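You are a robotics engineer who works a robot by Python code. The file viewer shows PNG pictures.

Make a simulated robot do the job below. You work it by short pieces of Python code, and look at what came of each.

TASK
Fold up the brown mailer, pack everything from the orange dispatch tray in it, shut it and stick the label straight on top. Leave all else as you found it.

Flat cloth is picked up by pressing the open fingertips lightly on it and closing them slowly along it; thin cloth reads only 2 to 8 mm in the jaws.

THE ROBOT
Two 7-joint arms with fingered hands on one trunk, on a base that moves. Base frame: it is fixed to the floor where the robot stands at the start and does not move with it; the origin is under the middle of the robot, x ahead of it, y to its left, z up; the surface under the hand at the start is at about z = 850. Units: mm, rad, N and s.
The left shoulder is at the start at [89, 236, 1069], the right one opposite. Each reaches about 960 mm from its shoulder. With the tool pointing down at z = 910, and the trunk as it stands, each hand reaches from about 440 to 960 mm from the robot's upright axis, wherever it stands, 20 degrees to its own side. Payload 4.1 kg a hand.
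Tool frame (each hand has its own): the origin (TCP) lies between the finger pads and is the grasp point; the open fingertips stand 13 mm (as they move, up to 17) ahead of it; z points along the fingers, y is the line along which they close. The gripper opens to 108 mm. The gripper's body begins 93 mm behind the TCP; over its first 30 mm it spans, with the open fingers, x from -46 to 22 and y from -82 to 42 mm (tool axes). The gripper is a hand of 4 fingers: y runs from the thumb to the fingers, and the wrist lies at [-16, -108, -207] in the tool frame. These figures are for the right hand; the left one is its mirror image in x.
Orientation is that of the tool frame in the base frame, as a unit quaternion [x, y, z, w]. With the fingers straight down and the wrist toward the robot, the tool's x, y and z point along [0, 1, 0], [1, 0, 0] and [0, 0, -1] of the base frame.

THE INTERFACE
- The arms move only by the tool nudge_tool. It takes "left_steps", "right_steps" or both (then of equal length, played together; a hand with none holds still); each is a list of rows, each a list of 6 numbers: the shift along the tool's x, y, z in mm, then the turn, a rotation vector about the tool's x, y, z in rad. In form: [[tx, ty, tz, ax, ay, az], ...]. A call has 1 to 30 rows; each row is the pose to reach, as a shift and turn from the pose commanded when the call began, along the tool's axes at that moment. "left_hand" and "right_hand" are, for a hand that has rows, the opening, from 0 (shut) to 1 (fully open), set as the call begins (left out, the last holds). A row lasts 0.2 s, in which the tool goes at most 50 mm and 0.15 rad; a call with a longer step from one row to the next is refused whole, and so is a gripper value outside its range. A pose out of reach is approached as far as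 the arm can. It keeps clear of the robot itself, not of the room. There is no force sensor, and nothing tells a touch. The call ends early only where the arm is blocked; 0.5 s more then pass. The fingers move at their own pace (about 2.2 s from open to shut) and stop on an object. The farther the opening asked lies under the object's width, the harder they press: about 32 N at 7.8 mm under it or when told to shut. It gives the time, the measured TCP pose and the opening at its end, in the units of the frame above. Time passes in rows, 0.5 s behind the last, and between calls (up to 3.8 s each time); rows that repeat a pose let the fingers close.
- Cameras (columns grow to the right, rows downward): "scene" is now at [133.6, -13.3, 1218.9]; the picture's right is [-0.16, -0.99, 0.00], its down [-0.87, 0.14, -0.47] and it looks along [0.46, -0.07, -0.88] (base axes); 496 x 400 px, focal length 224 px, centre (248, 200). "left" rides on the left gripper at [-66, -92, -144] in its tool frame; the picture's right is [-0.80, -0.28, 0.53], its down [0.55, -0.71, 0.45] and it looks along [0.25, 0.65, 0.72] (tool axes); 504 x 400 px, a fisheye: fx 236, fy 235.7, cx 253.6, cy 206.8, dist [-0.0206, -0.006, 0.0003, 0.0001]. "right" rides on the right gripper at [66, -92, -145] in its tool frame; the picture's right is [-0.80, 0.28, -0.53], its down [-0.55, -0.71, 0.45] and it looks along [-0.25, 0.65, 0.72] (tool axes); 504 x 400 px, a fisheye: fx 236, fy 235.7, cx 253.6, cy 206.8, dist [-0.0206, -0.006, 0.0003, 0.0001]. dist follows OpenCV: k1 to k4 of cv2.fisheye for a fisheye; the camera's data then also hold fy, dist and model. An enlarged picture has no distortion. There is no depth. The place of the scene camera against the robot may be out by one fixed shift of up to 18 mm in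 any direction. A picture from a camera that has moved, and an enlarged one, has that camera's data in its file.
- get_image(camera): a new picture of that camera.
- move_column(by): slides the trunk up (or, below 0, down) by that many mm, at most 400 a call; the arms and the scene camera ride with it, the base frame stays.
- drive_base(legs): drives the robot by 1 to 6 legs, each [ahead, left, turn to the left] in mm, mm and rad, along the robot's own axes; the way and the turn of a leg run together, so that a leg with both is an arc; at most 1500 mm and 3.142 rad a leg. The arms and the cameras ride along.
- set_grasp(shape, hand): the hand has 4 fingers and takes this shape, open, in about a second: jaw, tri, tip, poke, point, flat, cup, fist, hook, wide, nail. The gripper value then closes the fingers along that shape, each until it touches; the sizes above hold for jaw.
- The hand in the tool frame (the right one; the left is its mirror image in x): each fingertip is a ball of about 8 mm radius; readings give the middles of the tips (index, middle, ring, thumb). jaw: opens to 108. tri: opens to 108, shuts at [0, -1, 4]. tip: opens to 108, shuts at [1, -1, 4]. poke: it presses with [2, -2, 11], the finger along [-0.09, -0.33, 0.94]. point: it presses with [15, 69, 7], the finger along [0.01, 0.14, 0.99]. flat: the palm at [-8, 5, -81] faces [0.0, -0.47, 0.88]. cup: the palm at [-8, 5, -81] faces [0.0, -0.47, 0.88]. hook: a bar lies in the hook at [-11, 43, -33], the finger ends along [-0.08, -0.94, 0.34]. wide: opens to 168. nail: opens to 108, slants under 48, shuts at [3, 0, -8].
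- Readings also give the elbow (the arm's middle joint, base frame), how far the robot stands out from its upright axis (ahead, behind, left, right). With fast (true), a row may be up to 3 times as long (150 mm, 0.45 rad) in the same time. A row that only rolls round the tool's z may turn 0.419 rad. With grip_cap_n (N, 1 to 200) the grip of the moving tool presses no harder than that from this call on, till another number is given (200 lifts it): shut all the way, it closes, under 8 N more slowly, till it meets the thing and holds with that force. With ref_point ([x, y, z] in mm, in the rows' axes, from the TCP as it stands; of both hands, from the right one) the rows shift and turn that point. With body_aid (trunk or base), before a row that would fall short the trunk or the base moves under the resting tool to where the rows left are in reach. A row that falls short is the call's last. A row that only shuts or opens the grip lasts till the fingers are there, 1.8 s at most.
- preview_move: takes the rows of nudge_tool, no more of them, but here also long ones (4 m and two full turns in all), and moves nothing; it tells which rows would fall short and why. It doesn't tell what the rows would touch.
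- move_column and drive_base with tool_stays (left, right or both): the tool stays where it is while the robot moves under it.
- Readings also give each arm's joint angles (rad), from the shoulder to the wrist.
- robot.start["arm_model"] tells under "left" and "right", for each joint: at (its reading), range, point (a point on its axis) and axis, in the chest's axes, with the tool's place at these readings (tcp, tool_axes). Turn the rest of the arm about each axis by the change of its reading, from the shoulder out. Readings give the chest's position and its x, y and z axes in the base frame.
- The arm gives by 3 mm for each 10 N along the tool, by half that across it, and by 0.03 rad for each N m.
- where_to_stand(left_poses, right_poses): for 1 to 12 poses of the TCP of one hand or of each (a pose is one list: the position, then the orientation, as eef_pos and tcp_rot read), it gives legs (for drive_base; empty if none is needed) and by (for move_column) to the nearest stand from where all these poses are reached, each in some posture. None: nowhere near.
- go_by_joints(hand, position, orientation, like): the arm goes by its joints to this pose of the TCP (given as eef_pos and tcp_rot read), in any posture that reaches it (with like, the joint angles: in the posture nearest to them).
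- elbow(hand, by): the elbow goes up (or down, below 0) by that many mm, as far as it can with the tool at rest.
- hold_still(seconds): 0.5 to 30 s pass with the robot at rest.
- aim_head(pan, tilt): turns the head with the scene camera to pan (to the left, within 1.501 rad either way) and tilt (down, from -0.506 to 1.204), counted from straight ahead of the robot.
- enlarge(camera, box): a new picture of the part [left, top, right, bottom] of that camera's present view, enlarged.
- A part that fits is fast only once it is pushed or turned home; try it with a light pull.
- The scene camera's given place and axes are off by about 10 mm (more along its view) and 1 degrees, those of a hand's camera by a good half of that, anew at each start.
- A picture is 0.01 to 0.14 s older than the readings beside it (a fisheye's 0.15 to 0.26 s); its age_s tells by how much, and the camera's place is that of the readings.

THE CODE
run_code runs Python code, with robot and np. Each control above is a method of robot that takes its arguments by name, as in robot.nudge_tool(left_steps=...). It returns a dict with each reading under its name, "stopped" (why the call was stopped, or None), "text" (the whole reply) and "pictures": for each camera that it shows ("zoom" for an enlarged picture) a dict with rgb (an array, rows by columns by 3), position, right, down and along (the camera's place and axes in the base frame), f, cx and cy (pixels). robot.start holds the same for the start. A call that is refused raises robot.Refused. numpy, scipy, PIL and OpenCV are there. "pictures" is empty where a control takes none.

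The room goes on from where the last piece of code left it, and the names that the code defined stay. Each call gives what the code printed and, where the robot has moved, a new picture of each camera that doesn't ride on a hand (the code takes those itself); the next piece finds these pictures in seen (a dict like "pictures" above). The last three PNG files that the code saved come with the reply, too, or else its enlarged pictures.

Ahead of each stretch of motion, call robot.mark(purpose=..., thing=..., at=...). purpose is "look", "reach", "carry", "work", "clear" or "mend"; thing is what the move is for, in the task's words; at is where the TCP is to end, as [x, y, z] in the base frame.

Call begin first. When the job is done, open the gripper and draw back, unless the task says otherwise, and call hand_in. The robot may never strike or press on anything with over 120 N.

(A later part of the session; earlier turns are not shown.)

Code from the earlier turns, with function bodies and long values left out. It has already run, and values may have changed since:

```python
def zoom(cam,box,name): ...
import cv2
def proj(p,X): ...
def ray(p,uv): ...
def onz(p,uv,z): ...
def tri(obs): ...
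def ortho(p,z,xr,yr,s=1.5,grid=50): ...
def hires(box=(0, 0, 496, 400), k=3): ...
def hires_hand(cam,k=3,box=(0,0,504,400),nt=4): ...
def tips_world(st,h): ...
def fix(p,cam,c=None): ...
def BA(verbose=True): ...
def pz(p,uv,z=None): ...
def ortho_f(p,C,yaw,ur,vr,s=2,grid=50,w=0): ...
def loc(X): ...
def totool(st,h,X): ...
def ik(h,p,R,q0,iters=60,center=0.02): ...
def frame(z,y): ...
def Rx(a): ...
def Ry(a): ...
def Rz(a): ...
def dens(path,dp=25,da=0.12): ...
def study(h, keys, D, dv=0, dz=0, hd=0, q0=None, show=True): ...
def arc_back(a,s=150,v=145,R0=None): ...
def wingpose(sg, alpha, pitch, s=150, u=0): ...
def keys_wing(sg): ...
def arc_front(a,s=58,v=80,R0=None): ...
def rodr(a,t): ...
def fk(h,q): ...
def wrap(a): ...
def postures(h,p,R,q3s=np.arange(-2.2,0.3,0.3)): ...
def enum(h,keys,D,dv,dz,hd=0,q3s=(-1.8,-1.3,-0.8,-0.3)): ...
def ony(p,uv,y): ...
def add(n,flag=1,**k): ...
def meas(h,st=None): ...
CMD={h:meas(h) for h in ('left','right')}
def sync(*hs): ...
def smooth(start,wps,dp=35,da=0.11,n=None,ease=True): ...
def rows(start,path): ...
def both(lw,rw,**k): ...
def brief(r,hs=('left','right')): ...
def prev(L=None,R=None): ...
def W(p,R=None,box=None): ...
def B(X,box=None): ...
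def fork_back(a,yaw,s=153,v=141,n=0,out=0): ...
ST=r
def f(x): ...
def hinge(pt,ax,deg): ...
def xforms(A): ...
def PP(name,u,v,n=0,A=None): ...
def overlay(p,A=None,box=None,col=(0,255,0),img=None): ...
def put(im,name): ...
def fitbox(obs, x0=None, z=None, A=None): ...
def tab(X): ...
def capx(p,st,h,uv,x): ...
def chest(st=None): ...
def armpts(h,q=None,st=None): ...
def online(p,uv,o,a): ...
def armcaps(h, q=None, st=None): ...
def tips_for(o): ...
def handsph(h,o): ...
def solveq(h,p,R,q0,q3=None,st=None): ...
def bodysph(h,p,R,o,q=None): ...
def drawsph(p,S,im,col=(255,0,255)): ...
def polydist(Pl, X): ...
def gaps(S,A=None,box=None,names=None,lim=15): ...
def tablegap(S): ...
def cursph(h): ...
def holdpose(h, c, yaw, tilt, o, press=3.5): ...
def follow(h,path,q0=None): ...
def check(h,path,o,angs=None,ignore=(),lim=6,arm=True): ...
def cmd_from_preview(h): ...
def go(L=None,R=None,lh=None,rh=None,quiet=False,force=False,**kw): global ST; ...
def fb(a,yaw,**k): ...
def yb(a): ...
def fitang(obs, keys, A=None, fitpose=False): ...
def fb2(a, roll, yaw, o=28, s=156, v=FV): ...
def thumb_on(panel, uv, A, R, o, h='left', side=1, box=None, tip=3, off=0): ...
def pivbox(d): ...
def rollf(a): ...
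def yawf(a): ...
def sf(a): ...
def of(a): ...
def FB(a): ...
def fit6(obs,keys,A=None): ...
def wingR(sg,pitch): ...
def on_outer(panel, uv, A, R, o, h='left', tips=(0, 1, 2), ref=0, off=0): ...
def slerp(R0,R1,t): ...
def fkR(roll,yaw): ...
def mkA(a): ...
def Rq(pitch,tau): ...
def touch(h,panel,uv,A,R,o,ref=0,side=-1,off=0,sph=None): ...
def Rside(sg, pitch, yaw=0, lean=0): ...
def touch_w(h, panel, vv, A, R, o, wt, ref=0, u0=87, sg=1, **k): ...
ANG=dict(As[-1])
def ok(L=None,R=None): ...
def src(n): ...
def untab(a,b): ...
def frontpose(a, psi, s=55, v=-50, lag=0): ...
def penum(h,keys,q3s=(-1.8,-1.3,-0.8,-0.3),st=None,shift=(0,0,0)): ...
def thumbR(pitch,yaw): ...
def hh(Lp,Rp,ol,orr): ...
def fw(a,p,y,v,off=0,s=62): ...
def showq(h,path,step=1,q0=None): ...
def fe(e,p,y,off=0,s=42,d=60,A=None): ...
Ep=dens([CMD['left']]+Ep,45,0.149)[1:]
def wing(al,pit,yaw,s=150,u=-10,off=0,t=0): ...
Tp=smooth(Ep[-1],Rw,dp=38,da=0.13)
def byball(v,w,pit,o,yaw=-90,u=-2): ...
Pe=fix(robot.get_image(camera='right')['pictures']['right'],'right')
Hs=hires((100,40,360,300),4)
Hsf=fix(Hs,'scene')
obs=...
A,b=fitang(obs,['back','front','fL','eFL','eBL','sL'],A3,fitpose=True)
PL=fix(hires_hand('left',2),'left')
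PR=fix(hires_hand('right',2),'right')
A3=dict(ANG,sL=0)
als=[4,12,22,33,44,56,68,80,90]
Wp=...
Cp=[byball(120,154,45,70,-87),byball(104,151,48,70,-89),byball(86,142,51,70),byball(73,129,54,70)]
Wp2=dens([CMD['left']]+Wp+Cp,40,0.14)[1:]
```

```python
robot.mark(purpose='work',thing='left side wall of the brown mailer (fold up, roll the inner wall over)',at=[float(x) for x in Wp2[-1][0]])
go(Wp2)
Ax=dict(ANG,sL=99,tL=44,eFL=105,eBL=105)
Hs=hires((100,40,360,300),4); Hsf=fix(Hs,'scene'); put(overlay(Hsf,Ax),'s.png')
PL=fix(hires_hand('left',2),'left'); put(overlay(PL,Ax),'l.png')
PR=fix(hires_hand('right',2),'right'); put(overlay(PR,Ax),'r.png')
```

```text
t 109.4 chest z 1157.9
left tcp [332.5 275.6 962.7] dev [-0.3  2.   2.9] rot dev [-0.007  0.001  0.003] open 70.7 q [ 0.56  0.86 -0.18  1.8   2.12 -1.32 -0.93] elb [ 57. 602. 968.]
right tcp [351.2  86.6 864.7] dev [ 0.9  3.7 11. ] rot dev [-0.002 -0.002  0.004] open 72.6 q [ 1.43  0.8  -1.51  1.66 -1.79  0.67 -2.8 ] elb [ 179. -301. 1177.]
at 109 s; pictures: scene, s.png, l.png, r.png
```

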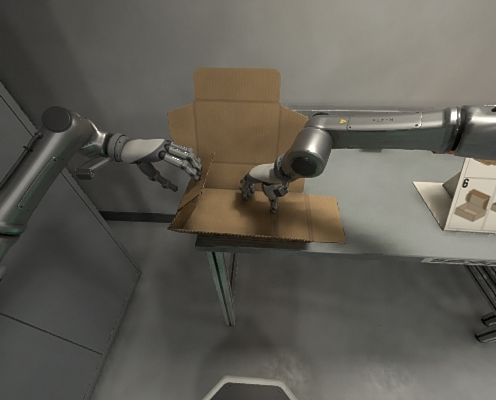

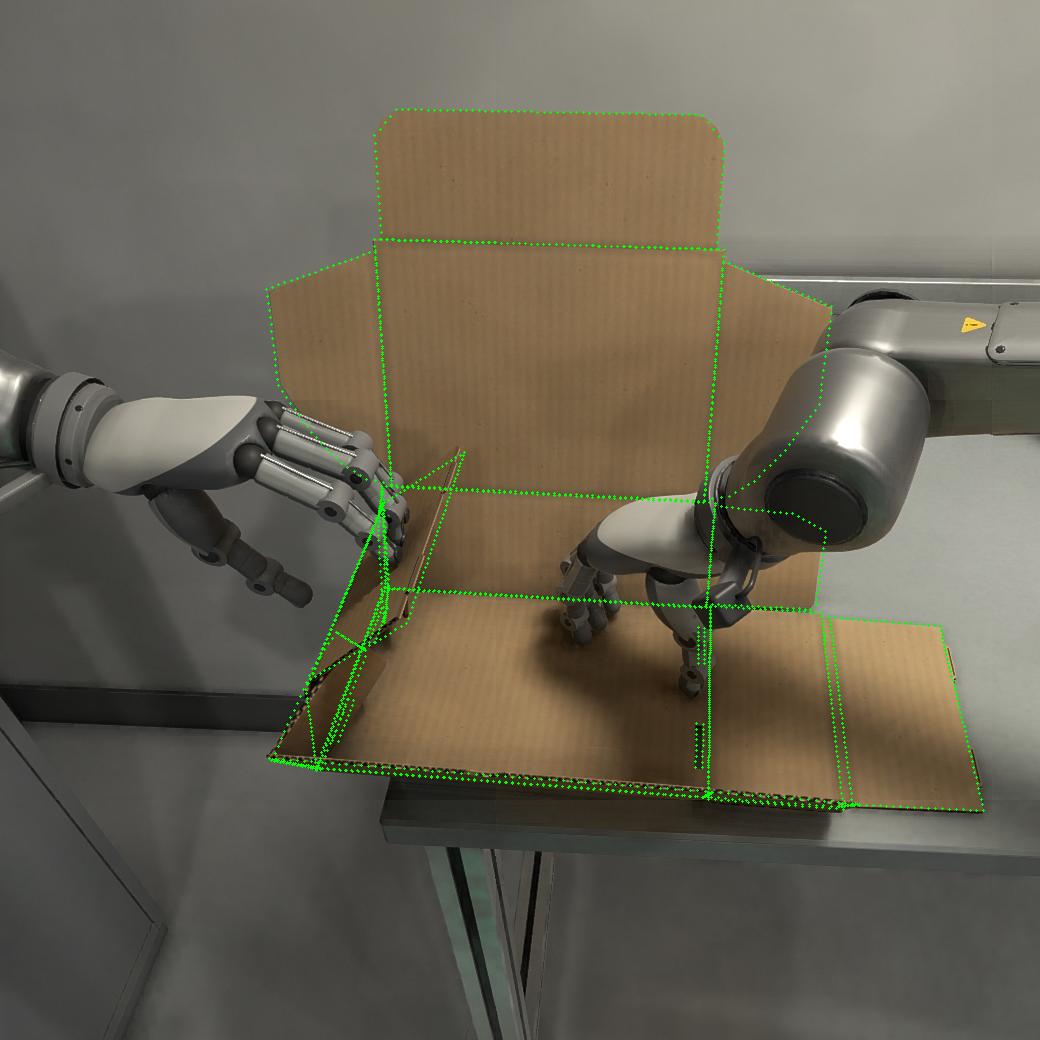

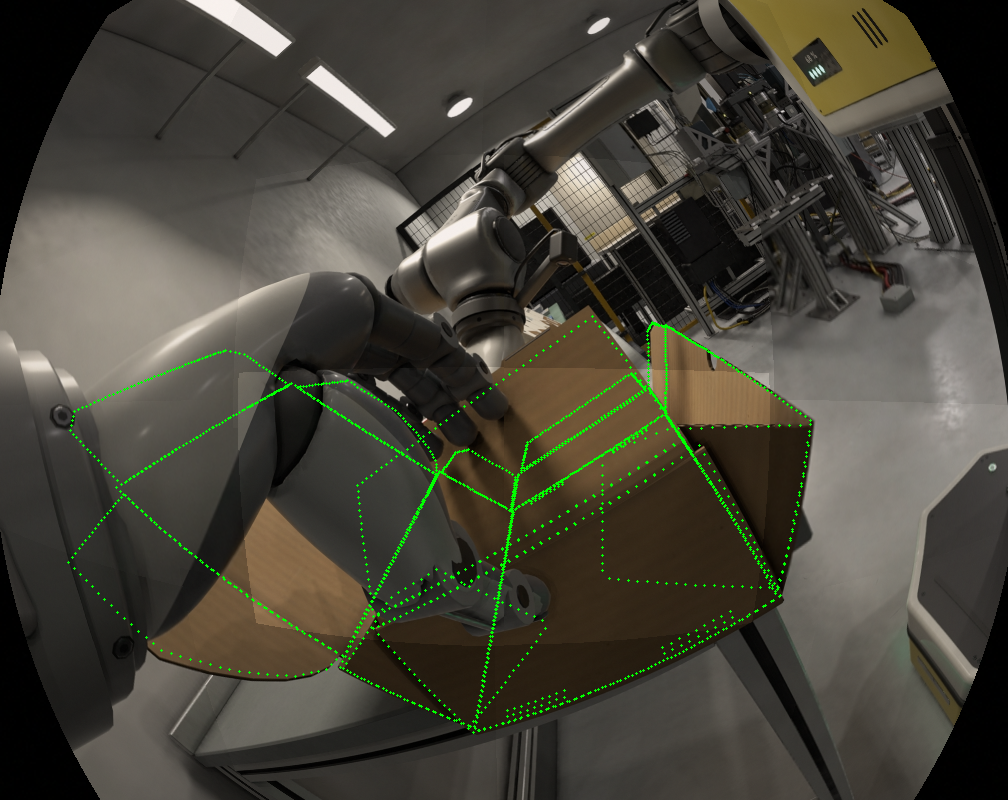

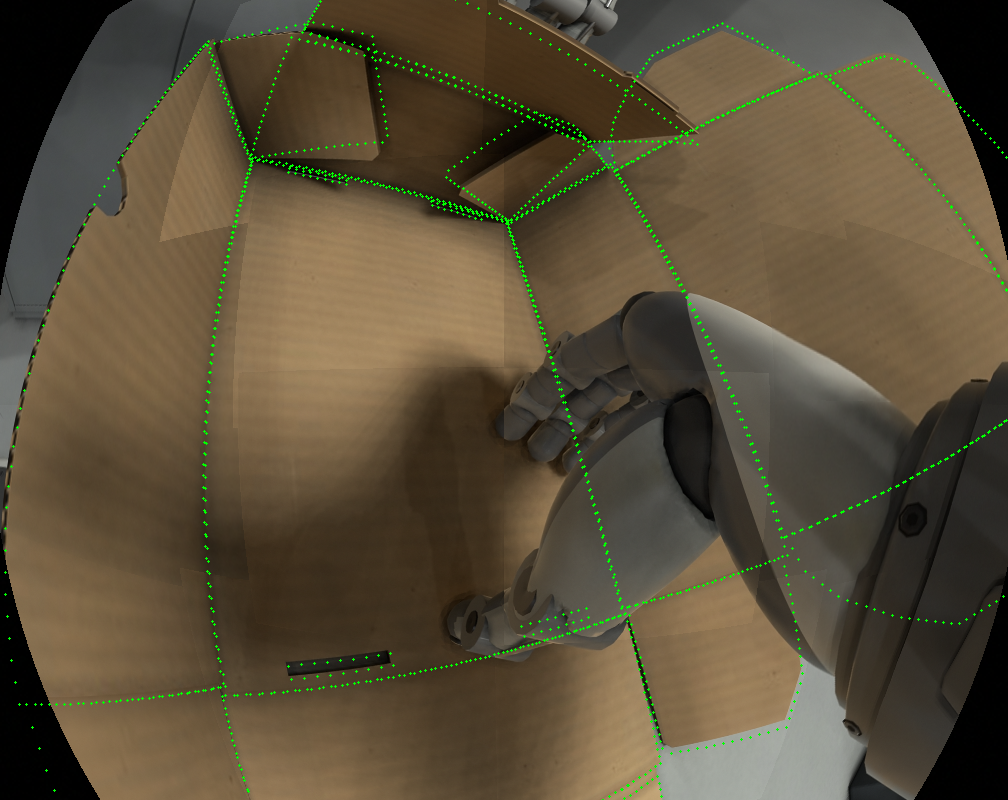

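```python
obs=[(PL,'tL',(-81,299),(587,306)),(PL,'sL',(-88,212),(706,443)),(PL,'front',(-169,125),(814,421)),(PL,'sL',(88,212),(373,622)),(PL,'back',(169,125),(336,668)),
(PR,'eFL',(-94,207.5),(378,158)),(PR,'eFL',(-151.5,207.5),(363,57)),(PR,'eBL',(94,207.5),(460,194)),(PR,'tL',(81,299),(697,129)),(PR,'front',(-169,125),(210,42)),
(Hsf,'tL',(81,299),(459,449)),(Hsf,'tL',(-81,299),(402,617)),(Hsf,'front',(-169,125),(268,756)),(Hsf,'lid',(339,117),(373,239))]
A,b=fitang(obs,['back','front','eFL','eBL','sL','tL'],Ax); ANG.update({k:float(A[k]) for k in A})
def corners(A):
    T=xforms(A); out={}
    for n,sg in (('eFL',-1),('eBL',1)):
        for s,d in ((151.5,207.5),(163.5,182)):
            X=(T[n]@[sg*s,d,-.7,1])[:3]; Xl=(X-T['tL'][:3,3])@T['tL'][:3,:3]
            print(n,X.round(1),'on inner wall: r',round(Xl[1]-218,1),'gap',round(Xl[2],1))
corners(ANG)
print([B(t).round(1) for t in tips_world(ST,'left')])
```

```text
{'back': np.float64(66.6), 'front': np.float64(59.3), 'eFL': np.float64(117.7), 'eBL': np.float64(117.5), 'sL': np.float64(99.9), 'tL': np.float64(38.8)} [336.  162.5 853. ] -4.53 res [-1.  3. -7.  2. -6. -0.  1.  6.  4. -0. -1. -1. -3. -4. -0.  0.  5.  4.  0. -1. -0. -4. -3. -0.  2.  1.  2.  0.]
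eFL [-57.2  86.7  92.1] on inner wall: r 21.2 gap 11.6
eFL [-82.7  98.5  90.9] on inner wall: r 11.5 gap 4.7
eBL [45.5 86.9 87.6] on inner wall: r 18.0 gap 14.8
eBL [71.  98.7 89.6] on inner wall: r 10.5 gap 5.5
[array([-20.8,  73.3, 132.6]), array([ -2.3,  75.8, 132. ]), array([ 14.7,  77.2, 133.9]), array([ -7.7, 145.1,  82. ])]
at 109 s; pictures: none, as the robot has not moved
```

```python
Cp=[byball(72,120,56,70),byball(70,111,58,70),byball(68,103,60,70)]
go(Cp)
Ax=dict(ANG,sL=92,tL=80,eFL=105,eBL=105)
Hs=hires((100,40,360,300),4); Hsf=fix(Hs,'scene'); put(overlay(Hsf,Ax),'s.png')
PL=fix(hires_hand('left',2),'left'); put(overlay(PL,Ax),'l.png')
PR=fix(hires_hand('right',2),'right'); put(overlay(PR,Ax),'r.png')
print([B(t).round(1) for t in tips_world(ST,'left')])
```

```text
t 110.5 chest z 1157.4
left tcp [331.3 270.3 941.7] dev [-1.2 -0.5  3.8] rot dev [-0.009 -0.005  0.004] open 71.7 q [ 0.58  0.88 -0.26  1.83  2.05 -1.3  -0.91] elb [ 59. 607. 977.]
right tcp [351.1  86.3 864.7] dev [ 0.8  3.4 11. ] rot dev [-0.002 -0.002  0.004] open 72.6 q [ 1.43  0.8  -1.51  1.66 -1.79  0.67 -2.8 ] elb [ 178. -303. 1174.]
[array([-20.7,  68. , 106.6]), array([ -4.5,  64.8, 108.3]), array([ 13.8,  69.6, 109.3]), array([ -8.4, 142.4,  64.6])]
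at 110 s; pictures: scene, s.png, l.png, r.png
```

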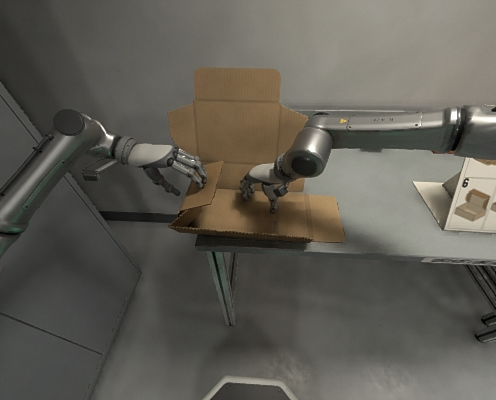

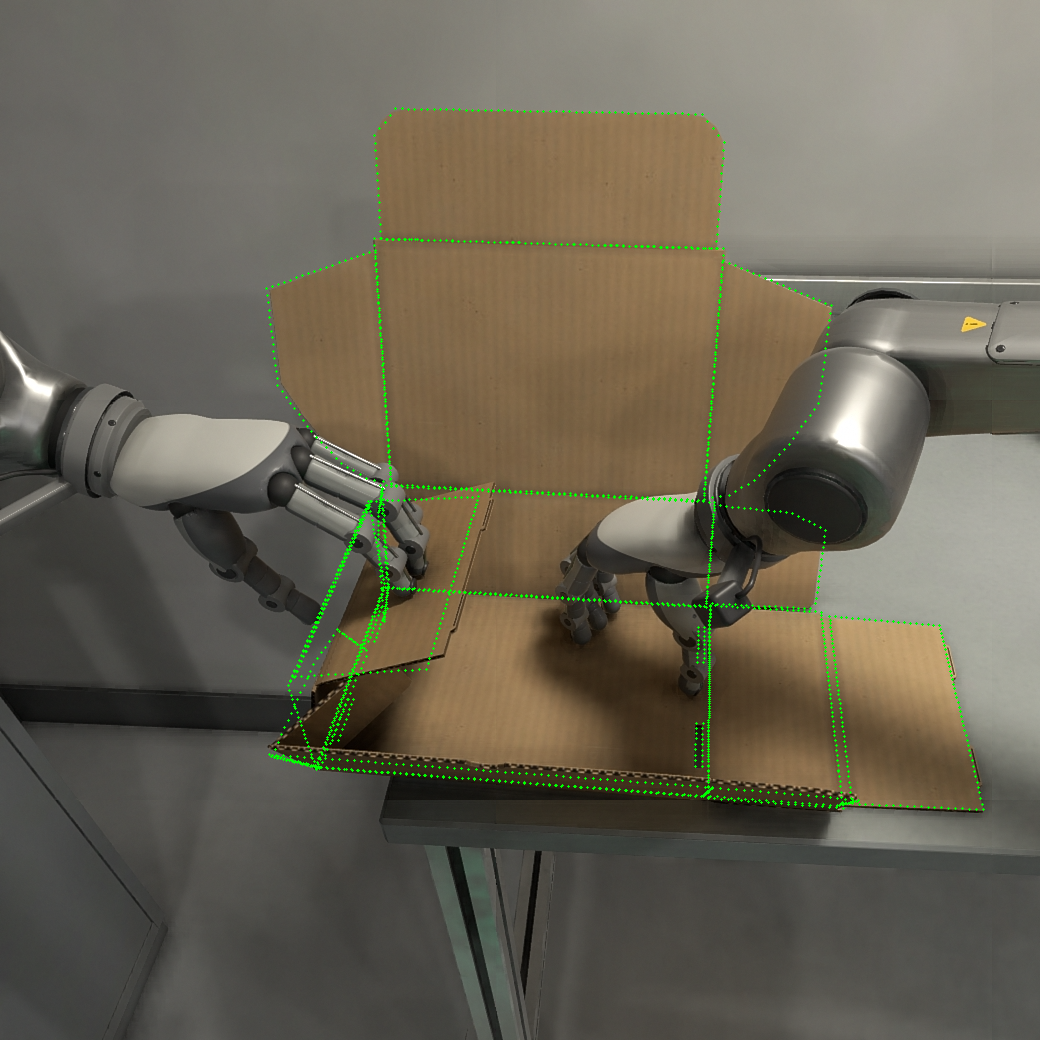

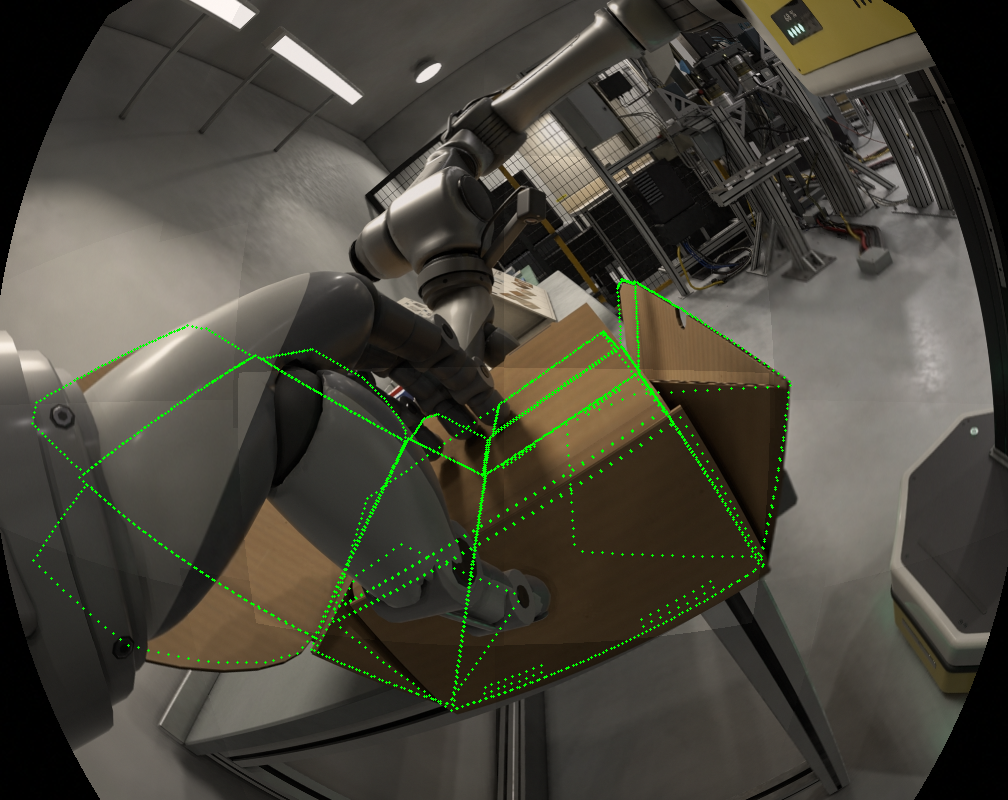

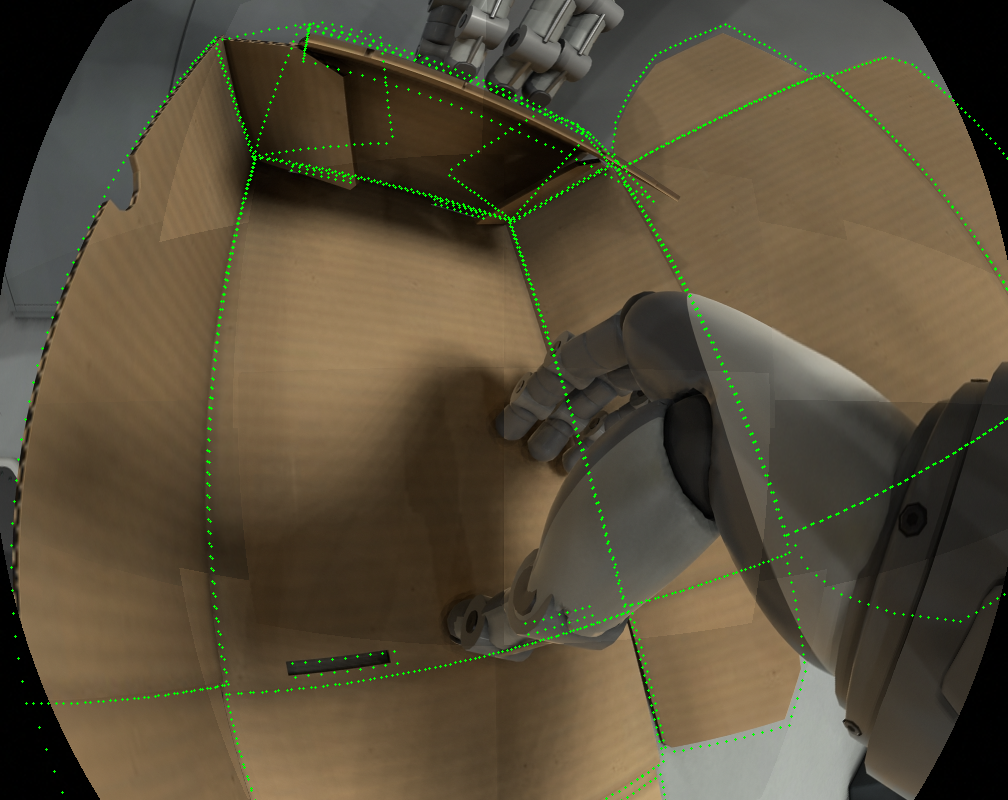

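```python
obs=[(PL,'tL',(-81,299),(587,303)),(PL,'sL',(-88,212),(681,405)),(PL,'front',(-169,125),(789,385)),(PL,'sL',(88,212),(348,600)),(PL,'back',(169,125),(312,652)),
(PR,'eFL',(-94,207.5),(353,188)),(PR,'eFL',(-151.5,207.5),(344,78)),(PR,'eBL',(94,207.5),(478,224)),(PR,'tL',(81,299),(679,198)),(PR,'front',(-169,125),(222,40)),(PR,'front',(-169,15),(133,153)),
(Hsf,'tL',(81,299),(493,484)),(Hsf,'tL',(-81,299),(444,656)),(Hsf,'front',(-169,125),(269,746)),(Hsf,'lid',(339,117),(374,239)),(Hsf,'sL',(-88,212),(314,690))]
A,b=fitang(obs,['back','front','eFL','eBL','sL','tL'],dict(ANG,tL=65)); ANG.update({k:float(A[k]) for k in A})
corners(ANG)
put(overlay(PR),'r.png')
```

```text
{'back': np.float64(67.1), 'front': np.float64(61.7), 'eFL': np.float64(133.1), 'eBL': np.float64(131.0), 'sL': np.float64(102.3), 'tL': np.float64(59.4)} [336.  162.5 853. ] -4.53 res [-4.  5. -9.  0. -6. -3. -3.  4. -1. -3.  3. -3. -5. -2.  2. -1.  4.  2. -1. -4.  2. -2.  0. -1. -0. -1.  1.  4. -1. -0. -1. -0.]
eFL [-64.6  68.6  84.7] on inner wall: r 35.2 gap 12.1
eFL [-86.7  86.   86.4] on inner wall: r 19.2 gap 5.0
eBL [54.7 70.8 82.9] on inner wall: r 32.6 gap 13.1
eBL [77.1 87.6 86.5] on inner wall: r 17.8 gap 4.4
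at 110 s; pictures: r.png
```

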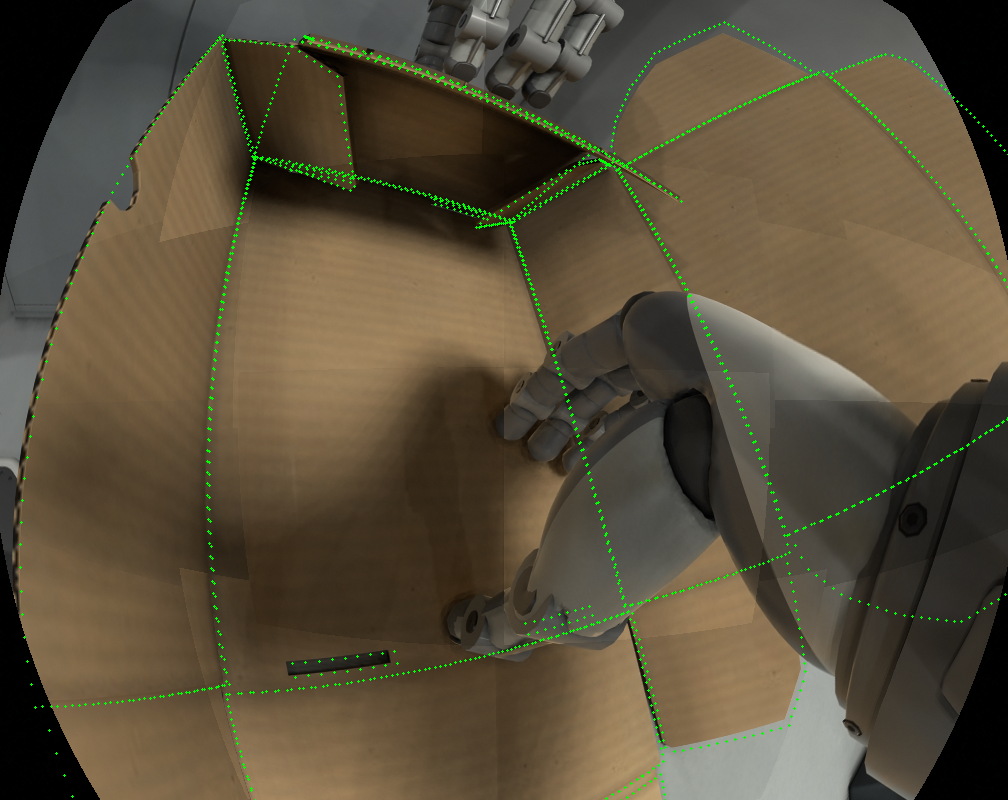

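```python
Cp=[byball(71,100,59,62),byball(75,96,58,56),byball(79,92,58,56)]
go(Cp,lh=56/108)
Ax=dict(ANG,sL=92,tL=86)
def look3(Ax,box=(100,40,360,300),cams='slr'):
    global Hsf,PL,PR
    if 's' in cams: Hsf=fix(hires(box,4),'scene'); put(overlay(Hsf,Ax),'s.png')
    if 'l' in cams: PL=fix(hires_hand('left',2),'left'); put(overlay(PL,Ax),'l.png')
    if 'r' in cams: PR=fix(hires_hand('right',2),'right'); put(overlay(PR,Ax),'r.png')
look3(Ax)
print([B(t).round(1) for t in tips_world(ST,'left')])
```

```text
t 111.6 chest z 1158.5
left tcp [332.9 273.3 935.5] dev [ 0.1 -1.4  6.1] rot dev [-0.02  -0.002  0.005] open 63.8 q [ 0.56  0.86 -0.24  1.8   2.08 -1.31 -0.96] elb [ 54. 605. 969.]
right tcp [351.   86.3 864.7] dev [ 0.7  3.4 11. ] rot dev [-0.002 -0.002  0.004] open 72.6 q [ 1.43  0.8  -1.51  1.66 -1.79  0.67 -2.8 ] elb [ 178. -303. 1174.]
[array([-20.1,  73.9, 102.3]), array([ -1.4,  71.3, 102.7]), array([ 14.9,  79.8, 101.2]), array([ -8.7, 138. ,  60.2])]
at 112 s; pictures: scene, s.png, l.png, r.png
```

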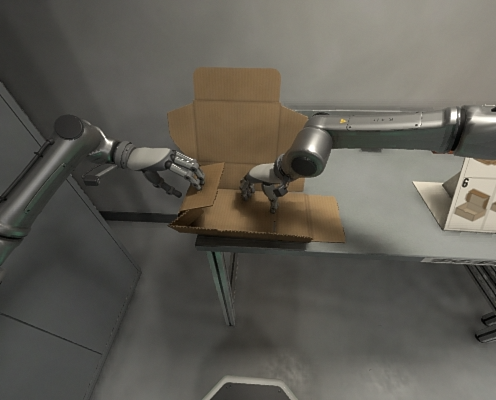

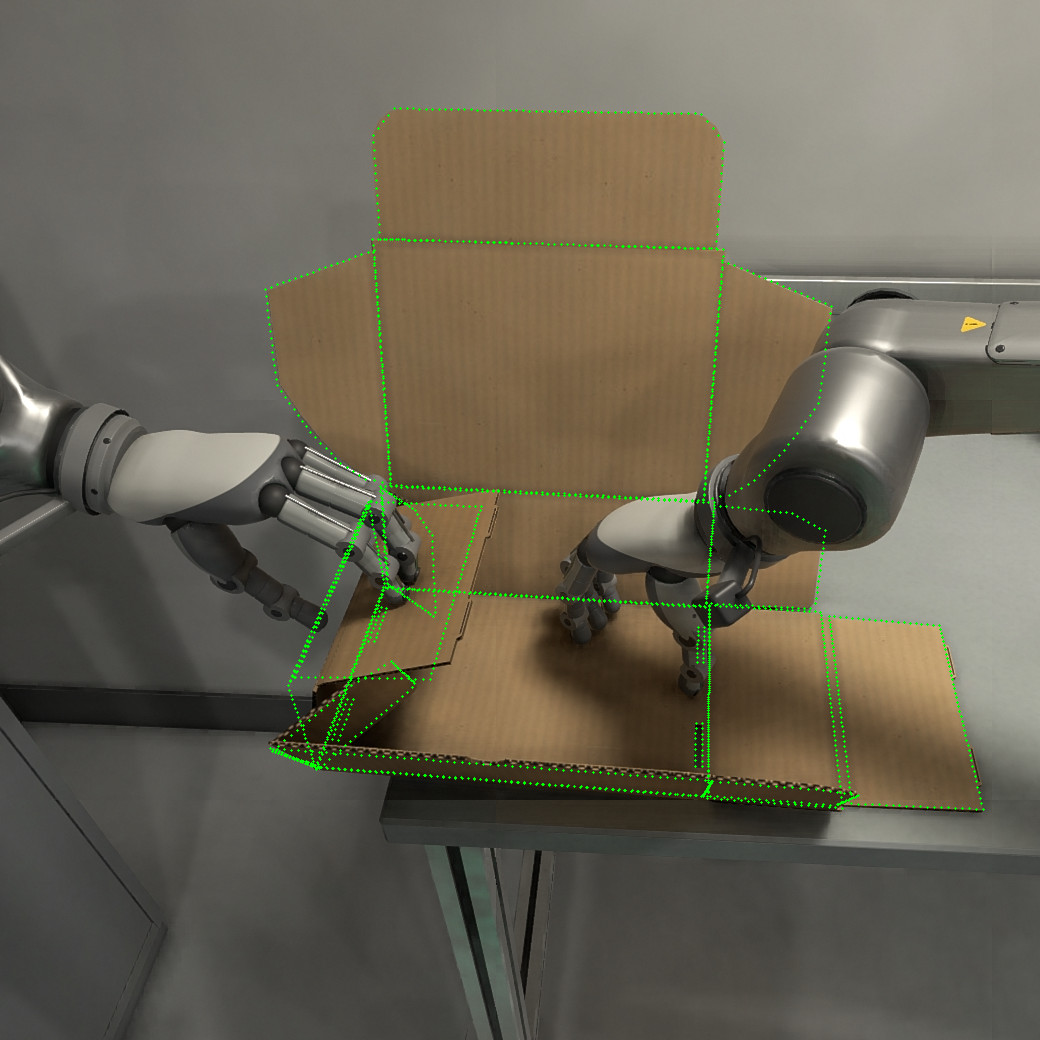

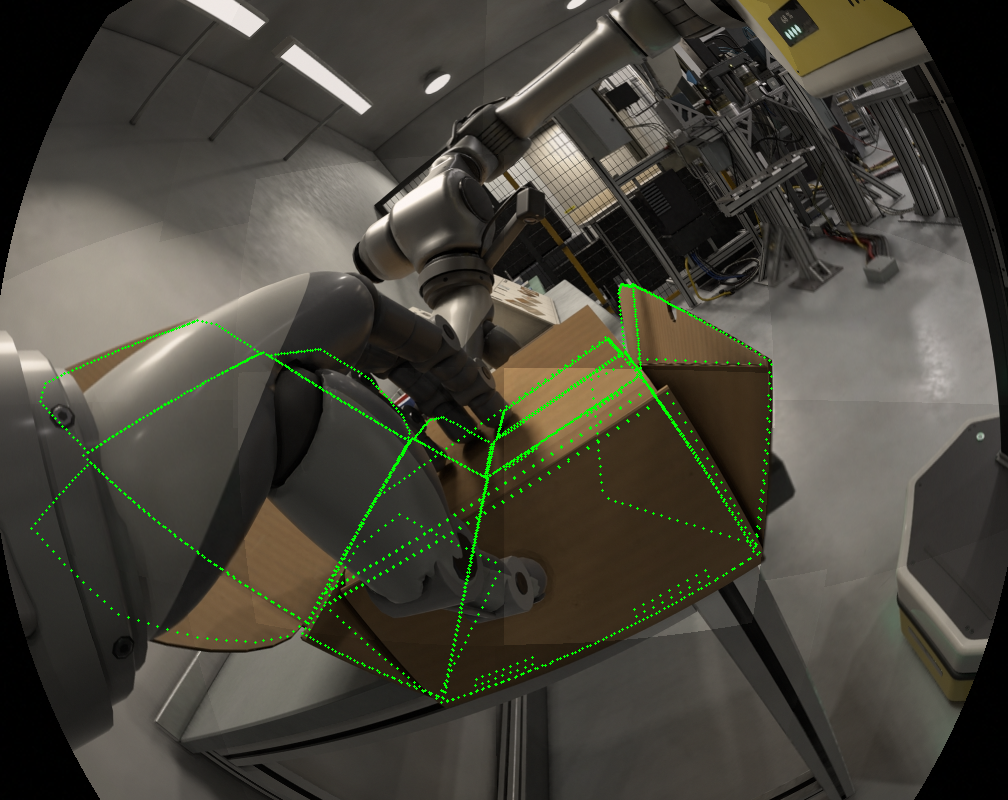

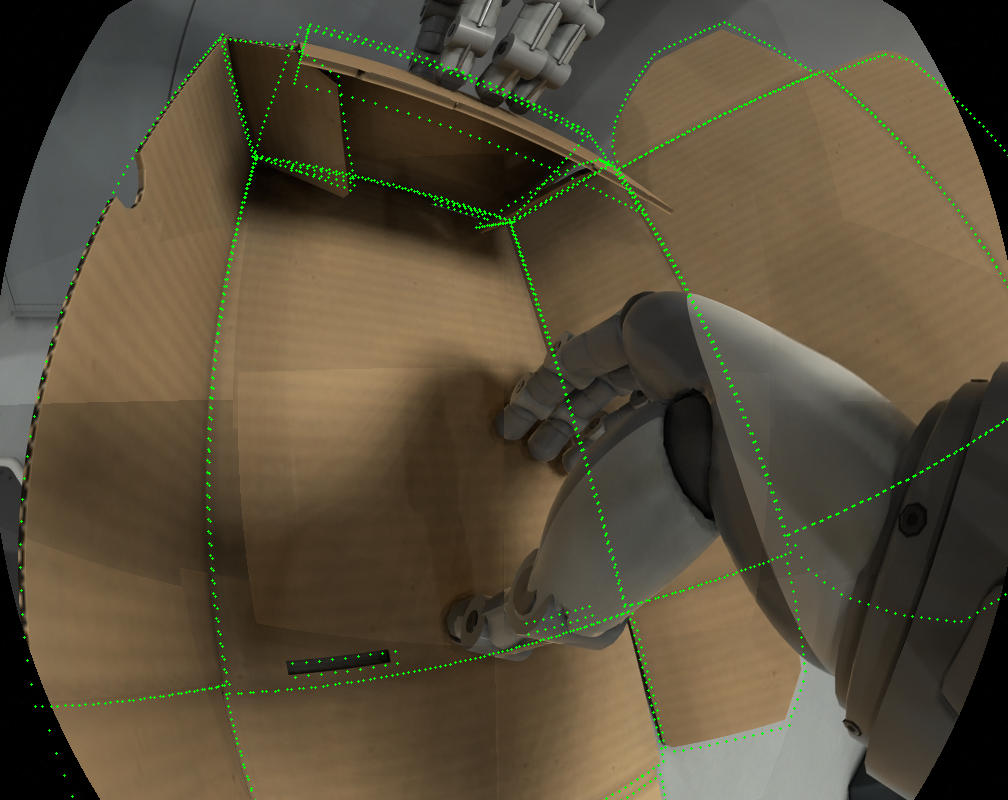

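```python
obs=[(PL,'tL',(-81,299),(590,306)),(PL,'sL',(-88,212),(666,385)),(PL,'front',(-169,125),(772,364)),(PL,'sL',(88,212),(342,582)),(PL,'back',(169,125),(302,636)),
(PR,'eFL',(-94,207.5),(346,196)),(PR,'tL',(81,299),(671,213)),(PR,'front',(-169,125),(226,39)),(PR,'front',(-169,15),(139,151)),
(Hsf,'tL',(81,299),(498,492)),(Hsf,'tL',(-81,299),(450,662)),(Hsf,'front',(-169,125),(270,742)),(Hsf,'lid',(339,117),(374,239)),(Hsf,'sL',(-88,212),(316,689))]
A,b=fitang(obs,['back','front','eFL','sL','tL'],dict(ANG,tL=65)); ANG.update({k:float(A[k]) for k in A})
def pinchF(a,pitch,yaw,psi,s=55,v=-70):
    R=Rz(yaw)@Ry(pitch)@Rz(psi)@frame([1,0,0],[0,0,1])
    return np.array([-87,0,-.7])+Ry(a)@np.array([-s,v,0]),R
for pitch,yaw,psi,v in ((80,0,0,-40),(80,15,0,-40),(90,10,20,-60),(80,10,-15,-20)):
    print(pitch,yaw,psi,v); penum('right',[W(*pinchF(70,pitch,yaw,psi,v=v))],q3s=(-1.9,-1.4,-0.9,-0.4))
print('back hook')
for yaw,psi in ((0,45),(20,45),(0,70)):
    R=Rz(yaw)@Ry(90)@Rz(psi)@frame([1,0,0],[0,0,1]); penum('right',[W((105,-165,52),R)],q3s=(-1.9,-1.4,-0.9,-0.4,0.1))
```

```text
{'back': np.float64(66.5), 'front': np.float64(62.6), 'eFL': np.float64(138.1), 'sL': np.float64(103.2), 'tL': np.float64(63.3)} [336.  162.5 853. ] -4.53 res [-4.  4. -6. -0. -4. -4. -3.  5.  0. -1. -1. -1.  4.  1. -2. -4.  0. -2.  1. -1.  1.  2.  1.  5.  1. -0. -1.  1.]
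80 0 0 -40
[227. 131. 904.] wr [  84.  126. 1089.]
     [ 1.7  0.4 -1.9  2.3 -2.5  1.6 -0.7] 0.24 [ 0.6 -1.6  2.4] 0.24 elb [ 216. -157. 1218.]
     [ 1.1  0.4 -1.4  2.3 -2.8  2.1 -1.3] -0.04 [ 0.3 -2.1  1.8] -0.04 elb [ 170. -188.  997.]
     [ 0.3 -0.2 -0.9  2.2  2.5  2.1 -2.5] -0.04 [-0.7 -2.1  0.6] -0.04 elb [-53. -18. 816.]
80 15 0 -40
[227. 131. 904.] wr [  90.   89. 1089.]
     [ 1.6  0.6 -1.9  2.3 -2.7  1.5 -1. ] 0.17 [ 0.4 -1.5  2.2] 0.17 elb [ 210. -204. 1207.]
     [ 1.1  0.5 -1.4  2.3 -2.9  1.8 -1.5] -0.01 [ 0.3 -1.8  1.6] 0.18 elb [ 164. -230. 1006.]
     [ 0.4 -0.  -0.9  2.3  2.8  2.  -2.5] 0.02 [-0.3 -2.   0.7] 0.02 elb [-10. -87. 818.]
90 10 20 -60
[226. 111. 904.] wr [ 126.   15. 1093.]
     [ 1.5  0.8 -1.9  2.4 -2.8  1.1 -0.8] 0.09 [ 0.4 -1.1  2.3] 0.14 elb [ 176. -299. 1208.]
     [ 1.1  0.7 -1.4  2.4 -2.7  1.4 -1.2] 0.14 [ 0.4 -1.4  1.9] 0.14 elb [ 143. -320. 1052.]
     [ 0.6  0.4 -0.9  2.4 -2.8  1.7 -1.8] 0.03 [ 0.3 -1.7  1.3] 0.16 elb [  58. -234.  875.]
     [ 0.2 -0.6 -0.4  2.3  2.8  2.  -3. ] -0.17 [-0.4 -2.   0.1] -0.17 elb [-101.   85.  852.]
80 10 -15 -20
[229. 151. 904.] wr [  84.  175. 1086.]
     [ 1.7  0.3 -1.9  2.2 -2.4  1.6 -1. ] 0.36 [ 0.8 -1.6  2.2] 0.36 elb [ 215. -101. 1231.]
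     [ 1.1  0.2 -1.4  2.1 -2.8  2.1 -1.6] -0.14 [ 0.3 -2.1  1.6] -0.14 elb [ 173. -138.  994.]
     [ 0.1 -0.5 -0.9  2.1  2.2  1.9 -3. ] -0.08 [-1.  -1.9  0.1] -0.08 elb [-119.   69.  838.]
back hook
[428. -10. 905.] wr [ 307. -159. 1040.]
     [ 1.4  1.1 -1.9  1.8  2.9  0.3 -0.2] -0.07 [-0.2 -0.3  2.9] 0.08 elb [ 114. -390. 1193.]
     [ 1.   1.  -1.4  1.8 -2.6  0.4 -1.2] 0.27 [ 0.5 -0.4  1.9] 0.69 elb [  87. -407. 1101.]
     [ 0.7  0.9 -0.9  1.8 -2.4  0.7 -1.7] 0.50 [ 0.8 -0.7  1.4] 0.71 elb [  59. -383.  991.]
     [ 0.5  0.5 -0.4  1.8 -2.4  1.1 -2.1] 0.44 [ 0.7 -1.1  1. ] 0.72 elb [  36. -276.  877.]
     [ 0.5 -0.1  0.1  1.8 -2.7  1.5 -2.6] 0.18 [ 0.5 -1.5  0.5] 0.34 elb [ 38. -97. 845.]
[428. -10. 905.] wr [ 365. -191. 1040.]
     [ 1.4  1.  -1.9  1.6  0.3  0.2  2.3] 0.67 [-2.9 -0.2 -0.9] -0.01 elb [ 125. -377. 1188.]
     [ 1.1  1.  -1.4  1.6 -1.   0.3 -2.9] 0.08 [ 2.1 -0.3  0.2] 0.76 elb [ 102. -393. 1103.]
     [ 0.8  0.8 -0.9  1.6 -1.6  0.6 -2.6] 0.37 [ 1.6 -0.6  0.5] 0.95 elb [  81. -370. 1005.]
     [ 0.6  0.5 -0.4  1.6 -1.9  1.1 -2.7] 0.35 [ 1.2 -1.1  0.5] 0.90 elb [  68. -284.  908.]
     [ 0.6  0.1  0.1  1.6 -2.3  1.5 -2.9] 0.15 [ 0.8 -1.5  0.3] 0.47 elb [  76. -141.  872.]
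[428. -10. 905.] wr [ 304. -201.  961.]
     [ 1.2  1.1 -1.9  1.7  1.6  0.5  1.2] 0.67 [-1.5 -0.5 -2. ] 0.67 elb [ 102. -400. 1144.]
     [ 0.9  1.  -1.4  1.7  1.6  0.2  1. ] 0.81 [-1.5 -0.2 -2.1] 0.81 elb [  63. -415. 1061.]
     [ 0.6  0.9 -0.9  1.7 -1.9  0.2 -2. ] 0.82 [ 1.2 -0.2  1.1] 0.82 elb [  24. -390.  962.]
     [ 0.4  0.5 -0.4  1.7 -2.   0.6 -2.3] 0.70 [ 1.1 -0.6  0.8] 0.83 elb [  -5. -293.  859.]
     [ 0.4  0.   0.1  1.7 -2.2  1.1 -2.6] 0.41 [ 0.9 -1.1  0.6] 0.41 elb [   3. -132.  822.]
at 112 s; pictures: none, as the robot has not moved
```

```python
Rr=CMD['right'][1]; mr=meas('right')[0]
a0=ANG['front']
pp=W(*pinchF(a0,77,3,0,s=55,v=-42)); pa=W(*pinchF(a0,80,5,0,s=100,v=-42))
Rw=[(mr+[0,0,12],Rr),W((5,-70,62),thumbR(90,38)),W((-70,-52,104),thumbR(86,16)),(pa[0]+[6,0,6],pa[1]),pp]
Rp=smooth(CMD['right'],Rw,dp=32,da=0.13)
print(len(Rp),ok(None,Rp)); 
check('right',Rp[2:],46,lim=8); qs=showq('right',Rp,2); hh([CMD['left']],Rp,60,46)
```

```text
11 OK
right 9 rows; tight: {} | q end [ 1.95  0.34 -1.82  2.15 -2.25  1.47 -0.76] elbow y -305.0 -82.0
0 [ 1.64  0.77 -1.83  1.64 -1.64  0.44 -2.76] 0.0 [ 184. -273. 1243.]
2 [ 1.67  0.79 -1.7   1.75 -1.88  0.66 -2.33] 0.0 [ 180. -275. 1259.]
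4 [ 1.68  0.78 -1.57  1.9  -2.06  0.98 -1.91] 0.0 [ 182. -268. 1264.]
6 [ 1.76  0.68 -1.52  2.09 -2.15  1.3  -1.44] 0.0 [ 191. -225. 1285.]
8 [ 1.9   0.46 -1.63  2.2  -2.18  1.55 -0.94] 0.0 [ 197. -128. 1313.]
10 [ 1.95  0.34 -1.82  2.15 -2.25  1.47 -0.76] 0.0 [ 194.  -82. 1314.]
hand-hand [101.  95.  95.  96.  94.  93.  93.  98. 108. 105. 102.]
at 112 s; pictures: scene
```

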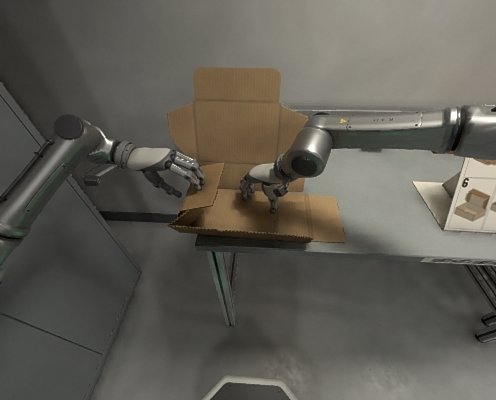

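```python
Lp=[byball(73,102,57,56),byball(77,106,56,52),byball(82,105,56,50),byball(86,103,56,50)]
Rp2=[CMD['right']]*4+Rp
robot.mark(purpose='reach',thing='front wall of the brown mailer (to set it upright)',at=[float(x) for x in Rp[-1][0]])
go(Lp,Rp2[:4],lh=50/108,quiet=True)
print([B(t).round(1) for t in tips_world(ST,'left')])
go(None,Rp,rh=46/108)
Ax=dict(ANG,sL=91,tL=76,eFL=115,eBL=112)
look3(Ax)
print([B(t).round(1) for t in tips_world(ST,'left')])
```

```text
[array([-21.1,  85. , 105.4]), array([ -3.4,  86.6, 106.3]), array([ 15.1,  87.2, 109.2]), array([ -9. , 141.9,  69.3])]
t 115.8 chest z 1157.9
left tcp [333.3 279.4 943.1] dev [0.2 0.9 2. ] rot dev [-0.006  0.     0.004] open 51.2 q [ 0.55  0.87 -0.21  1.79  2.1  -1.32 -0.96] elb [ 53. 607. 970.]
right tcp [222.4 130.6 902.7] dev [1.6 1.1 1.6] rot dev [ 0.003 -0.003  0.004] open 43.6 q [ 1.67  0.42 -1.57  2.19 -2.38  1.74 -1.  ] elb [ 218. -143. 1223.]
[array([-21.1,  87.7, 104.6]), array([ -3. ,  87.3, 105.6]), array([ 15.5,  87.4, 108.7]), array([ -8.8, 142. ,  69. ])]
at 116 s; pictures: scene, s.png, l.png, r.png
```

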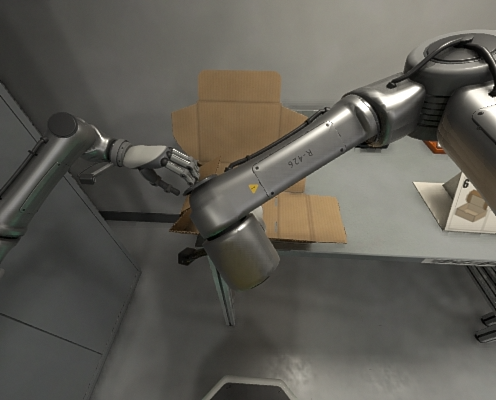

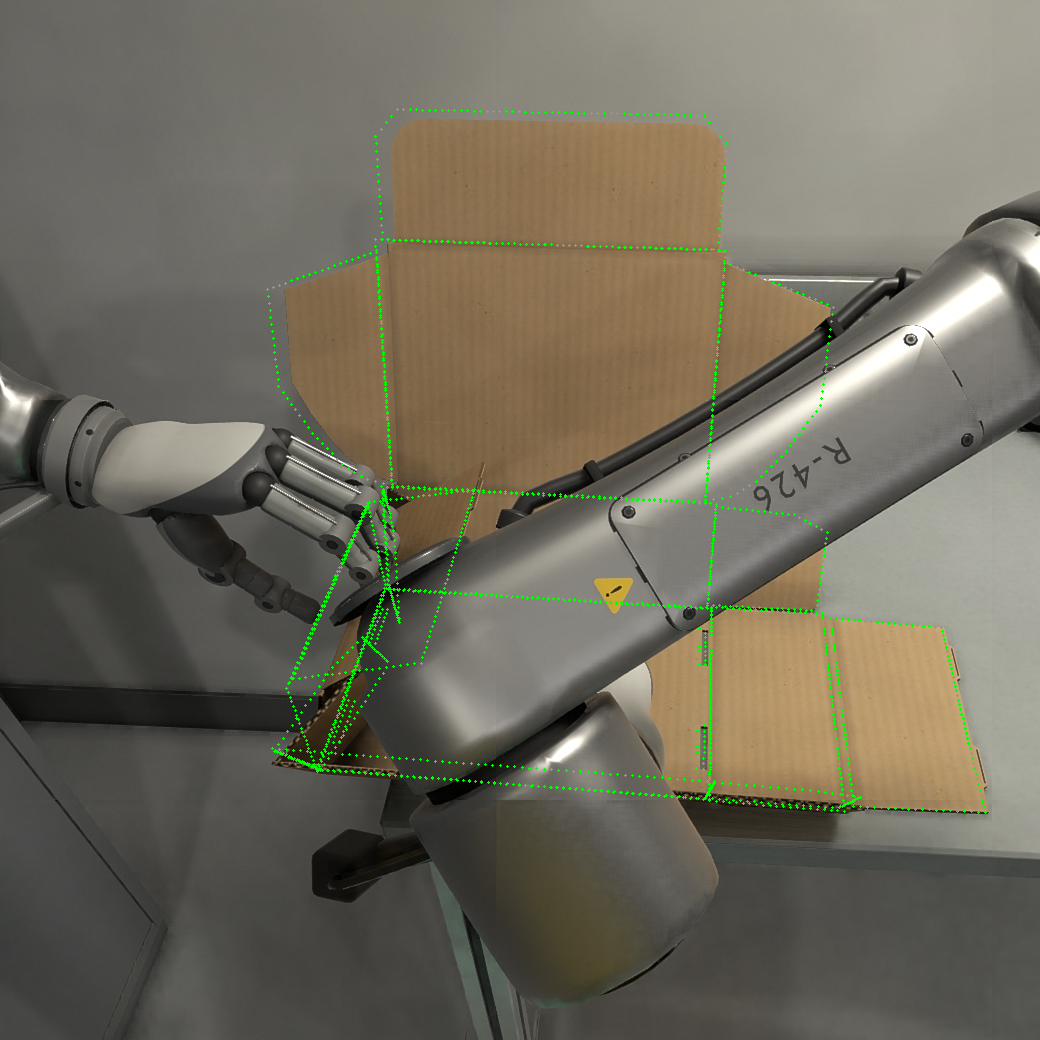

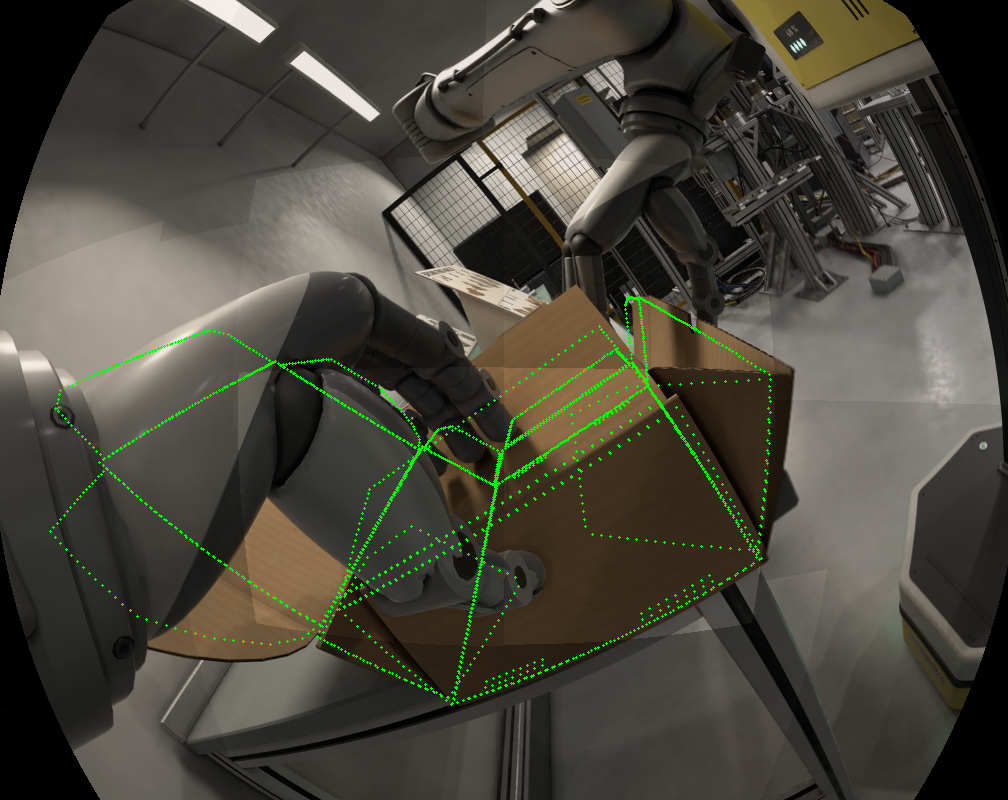

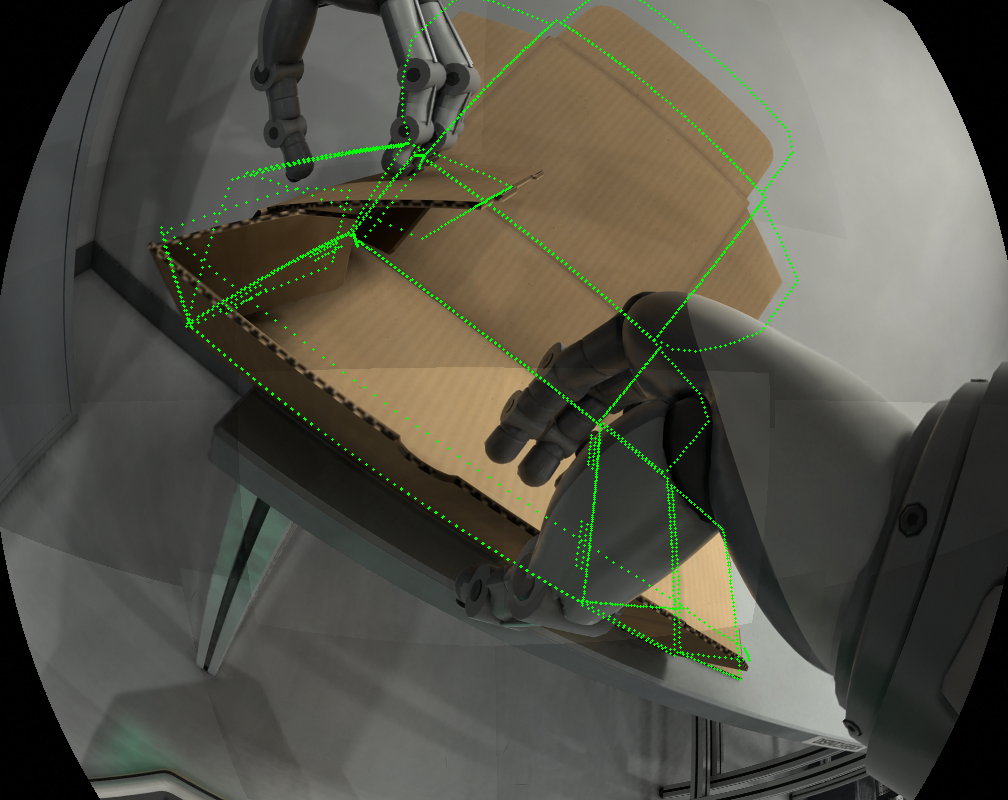

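```python
obs=[(PL,'tL',(-81,299),(575,287)),(PL,'sL',(-88,212),(675,395)),(PL,'front',(-169,125),(794,369)),(PL,'sL',(88,212),(352,584)),(PL,'back',(169,125),(318,645)),(PL,'base',(-87,127),(766,559)),(PL,'base',(87,127),(454,703)),
(PR,'tL',(81,299),(541,173)),(PR,'front',(-169,125),(151,246)),(PR,'front',(-169,15),(402,437)),(PR,'front',(-169,-15),(457,480)),(PR,'lid',(339,-117),(748,203)),(PR,'eFL',(-94,207.5),(349,277)),
(Hsf,'tL',(81,299),(484,463)),(Hsf,'front',(-169,125),(274,763)),(Hsf,'lid',(339,117),(387,241)),(Hsf,'tR',(-81,-299),(988,812)),(Hsf,'tR',(81,-299),(946,627)),(Hsf,'base',(-28,-121.7),(704,727)),(Hsf,'base',(64,-121.7),(705,631))]
A,b=fitang(obs,['back','front','eFL','sL','tL'],dict(ANG,tL=50),fitpose=True); ANG.update({k:float(A[k]) for k in A}); BOX=b
print(B(meas('right')[0]),gaps(cursph('right')))
```

```text
{'back': np.float64(60.1), 'front': np.float64(58.5), 'eFL': np.float64(124.2), 'sL': np.float64(102.9), 'tL': np.float64(46.6)} [335.1 160.9 853. ] -4.09 res [ -1.   2.  -5.  -2.  -9.  -0.   4.   5.  -2.  -1.  -5.  -5.   2.  -2.   1.  -3.  -2.  -1. -14.  -4.   9.   8.   1.  -1.  -7.   2.  -0.   2.  -0.   0.   1.
   2.   0.  -1.  -4.  -0.  -0.  -1.  -1.  -1.]
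[-110.246  -38.244   49.7  ] {'front': (8.5, 38)}
at 116 s; pictures: none, as the robot has not moved
```

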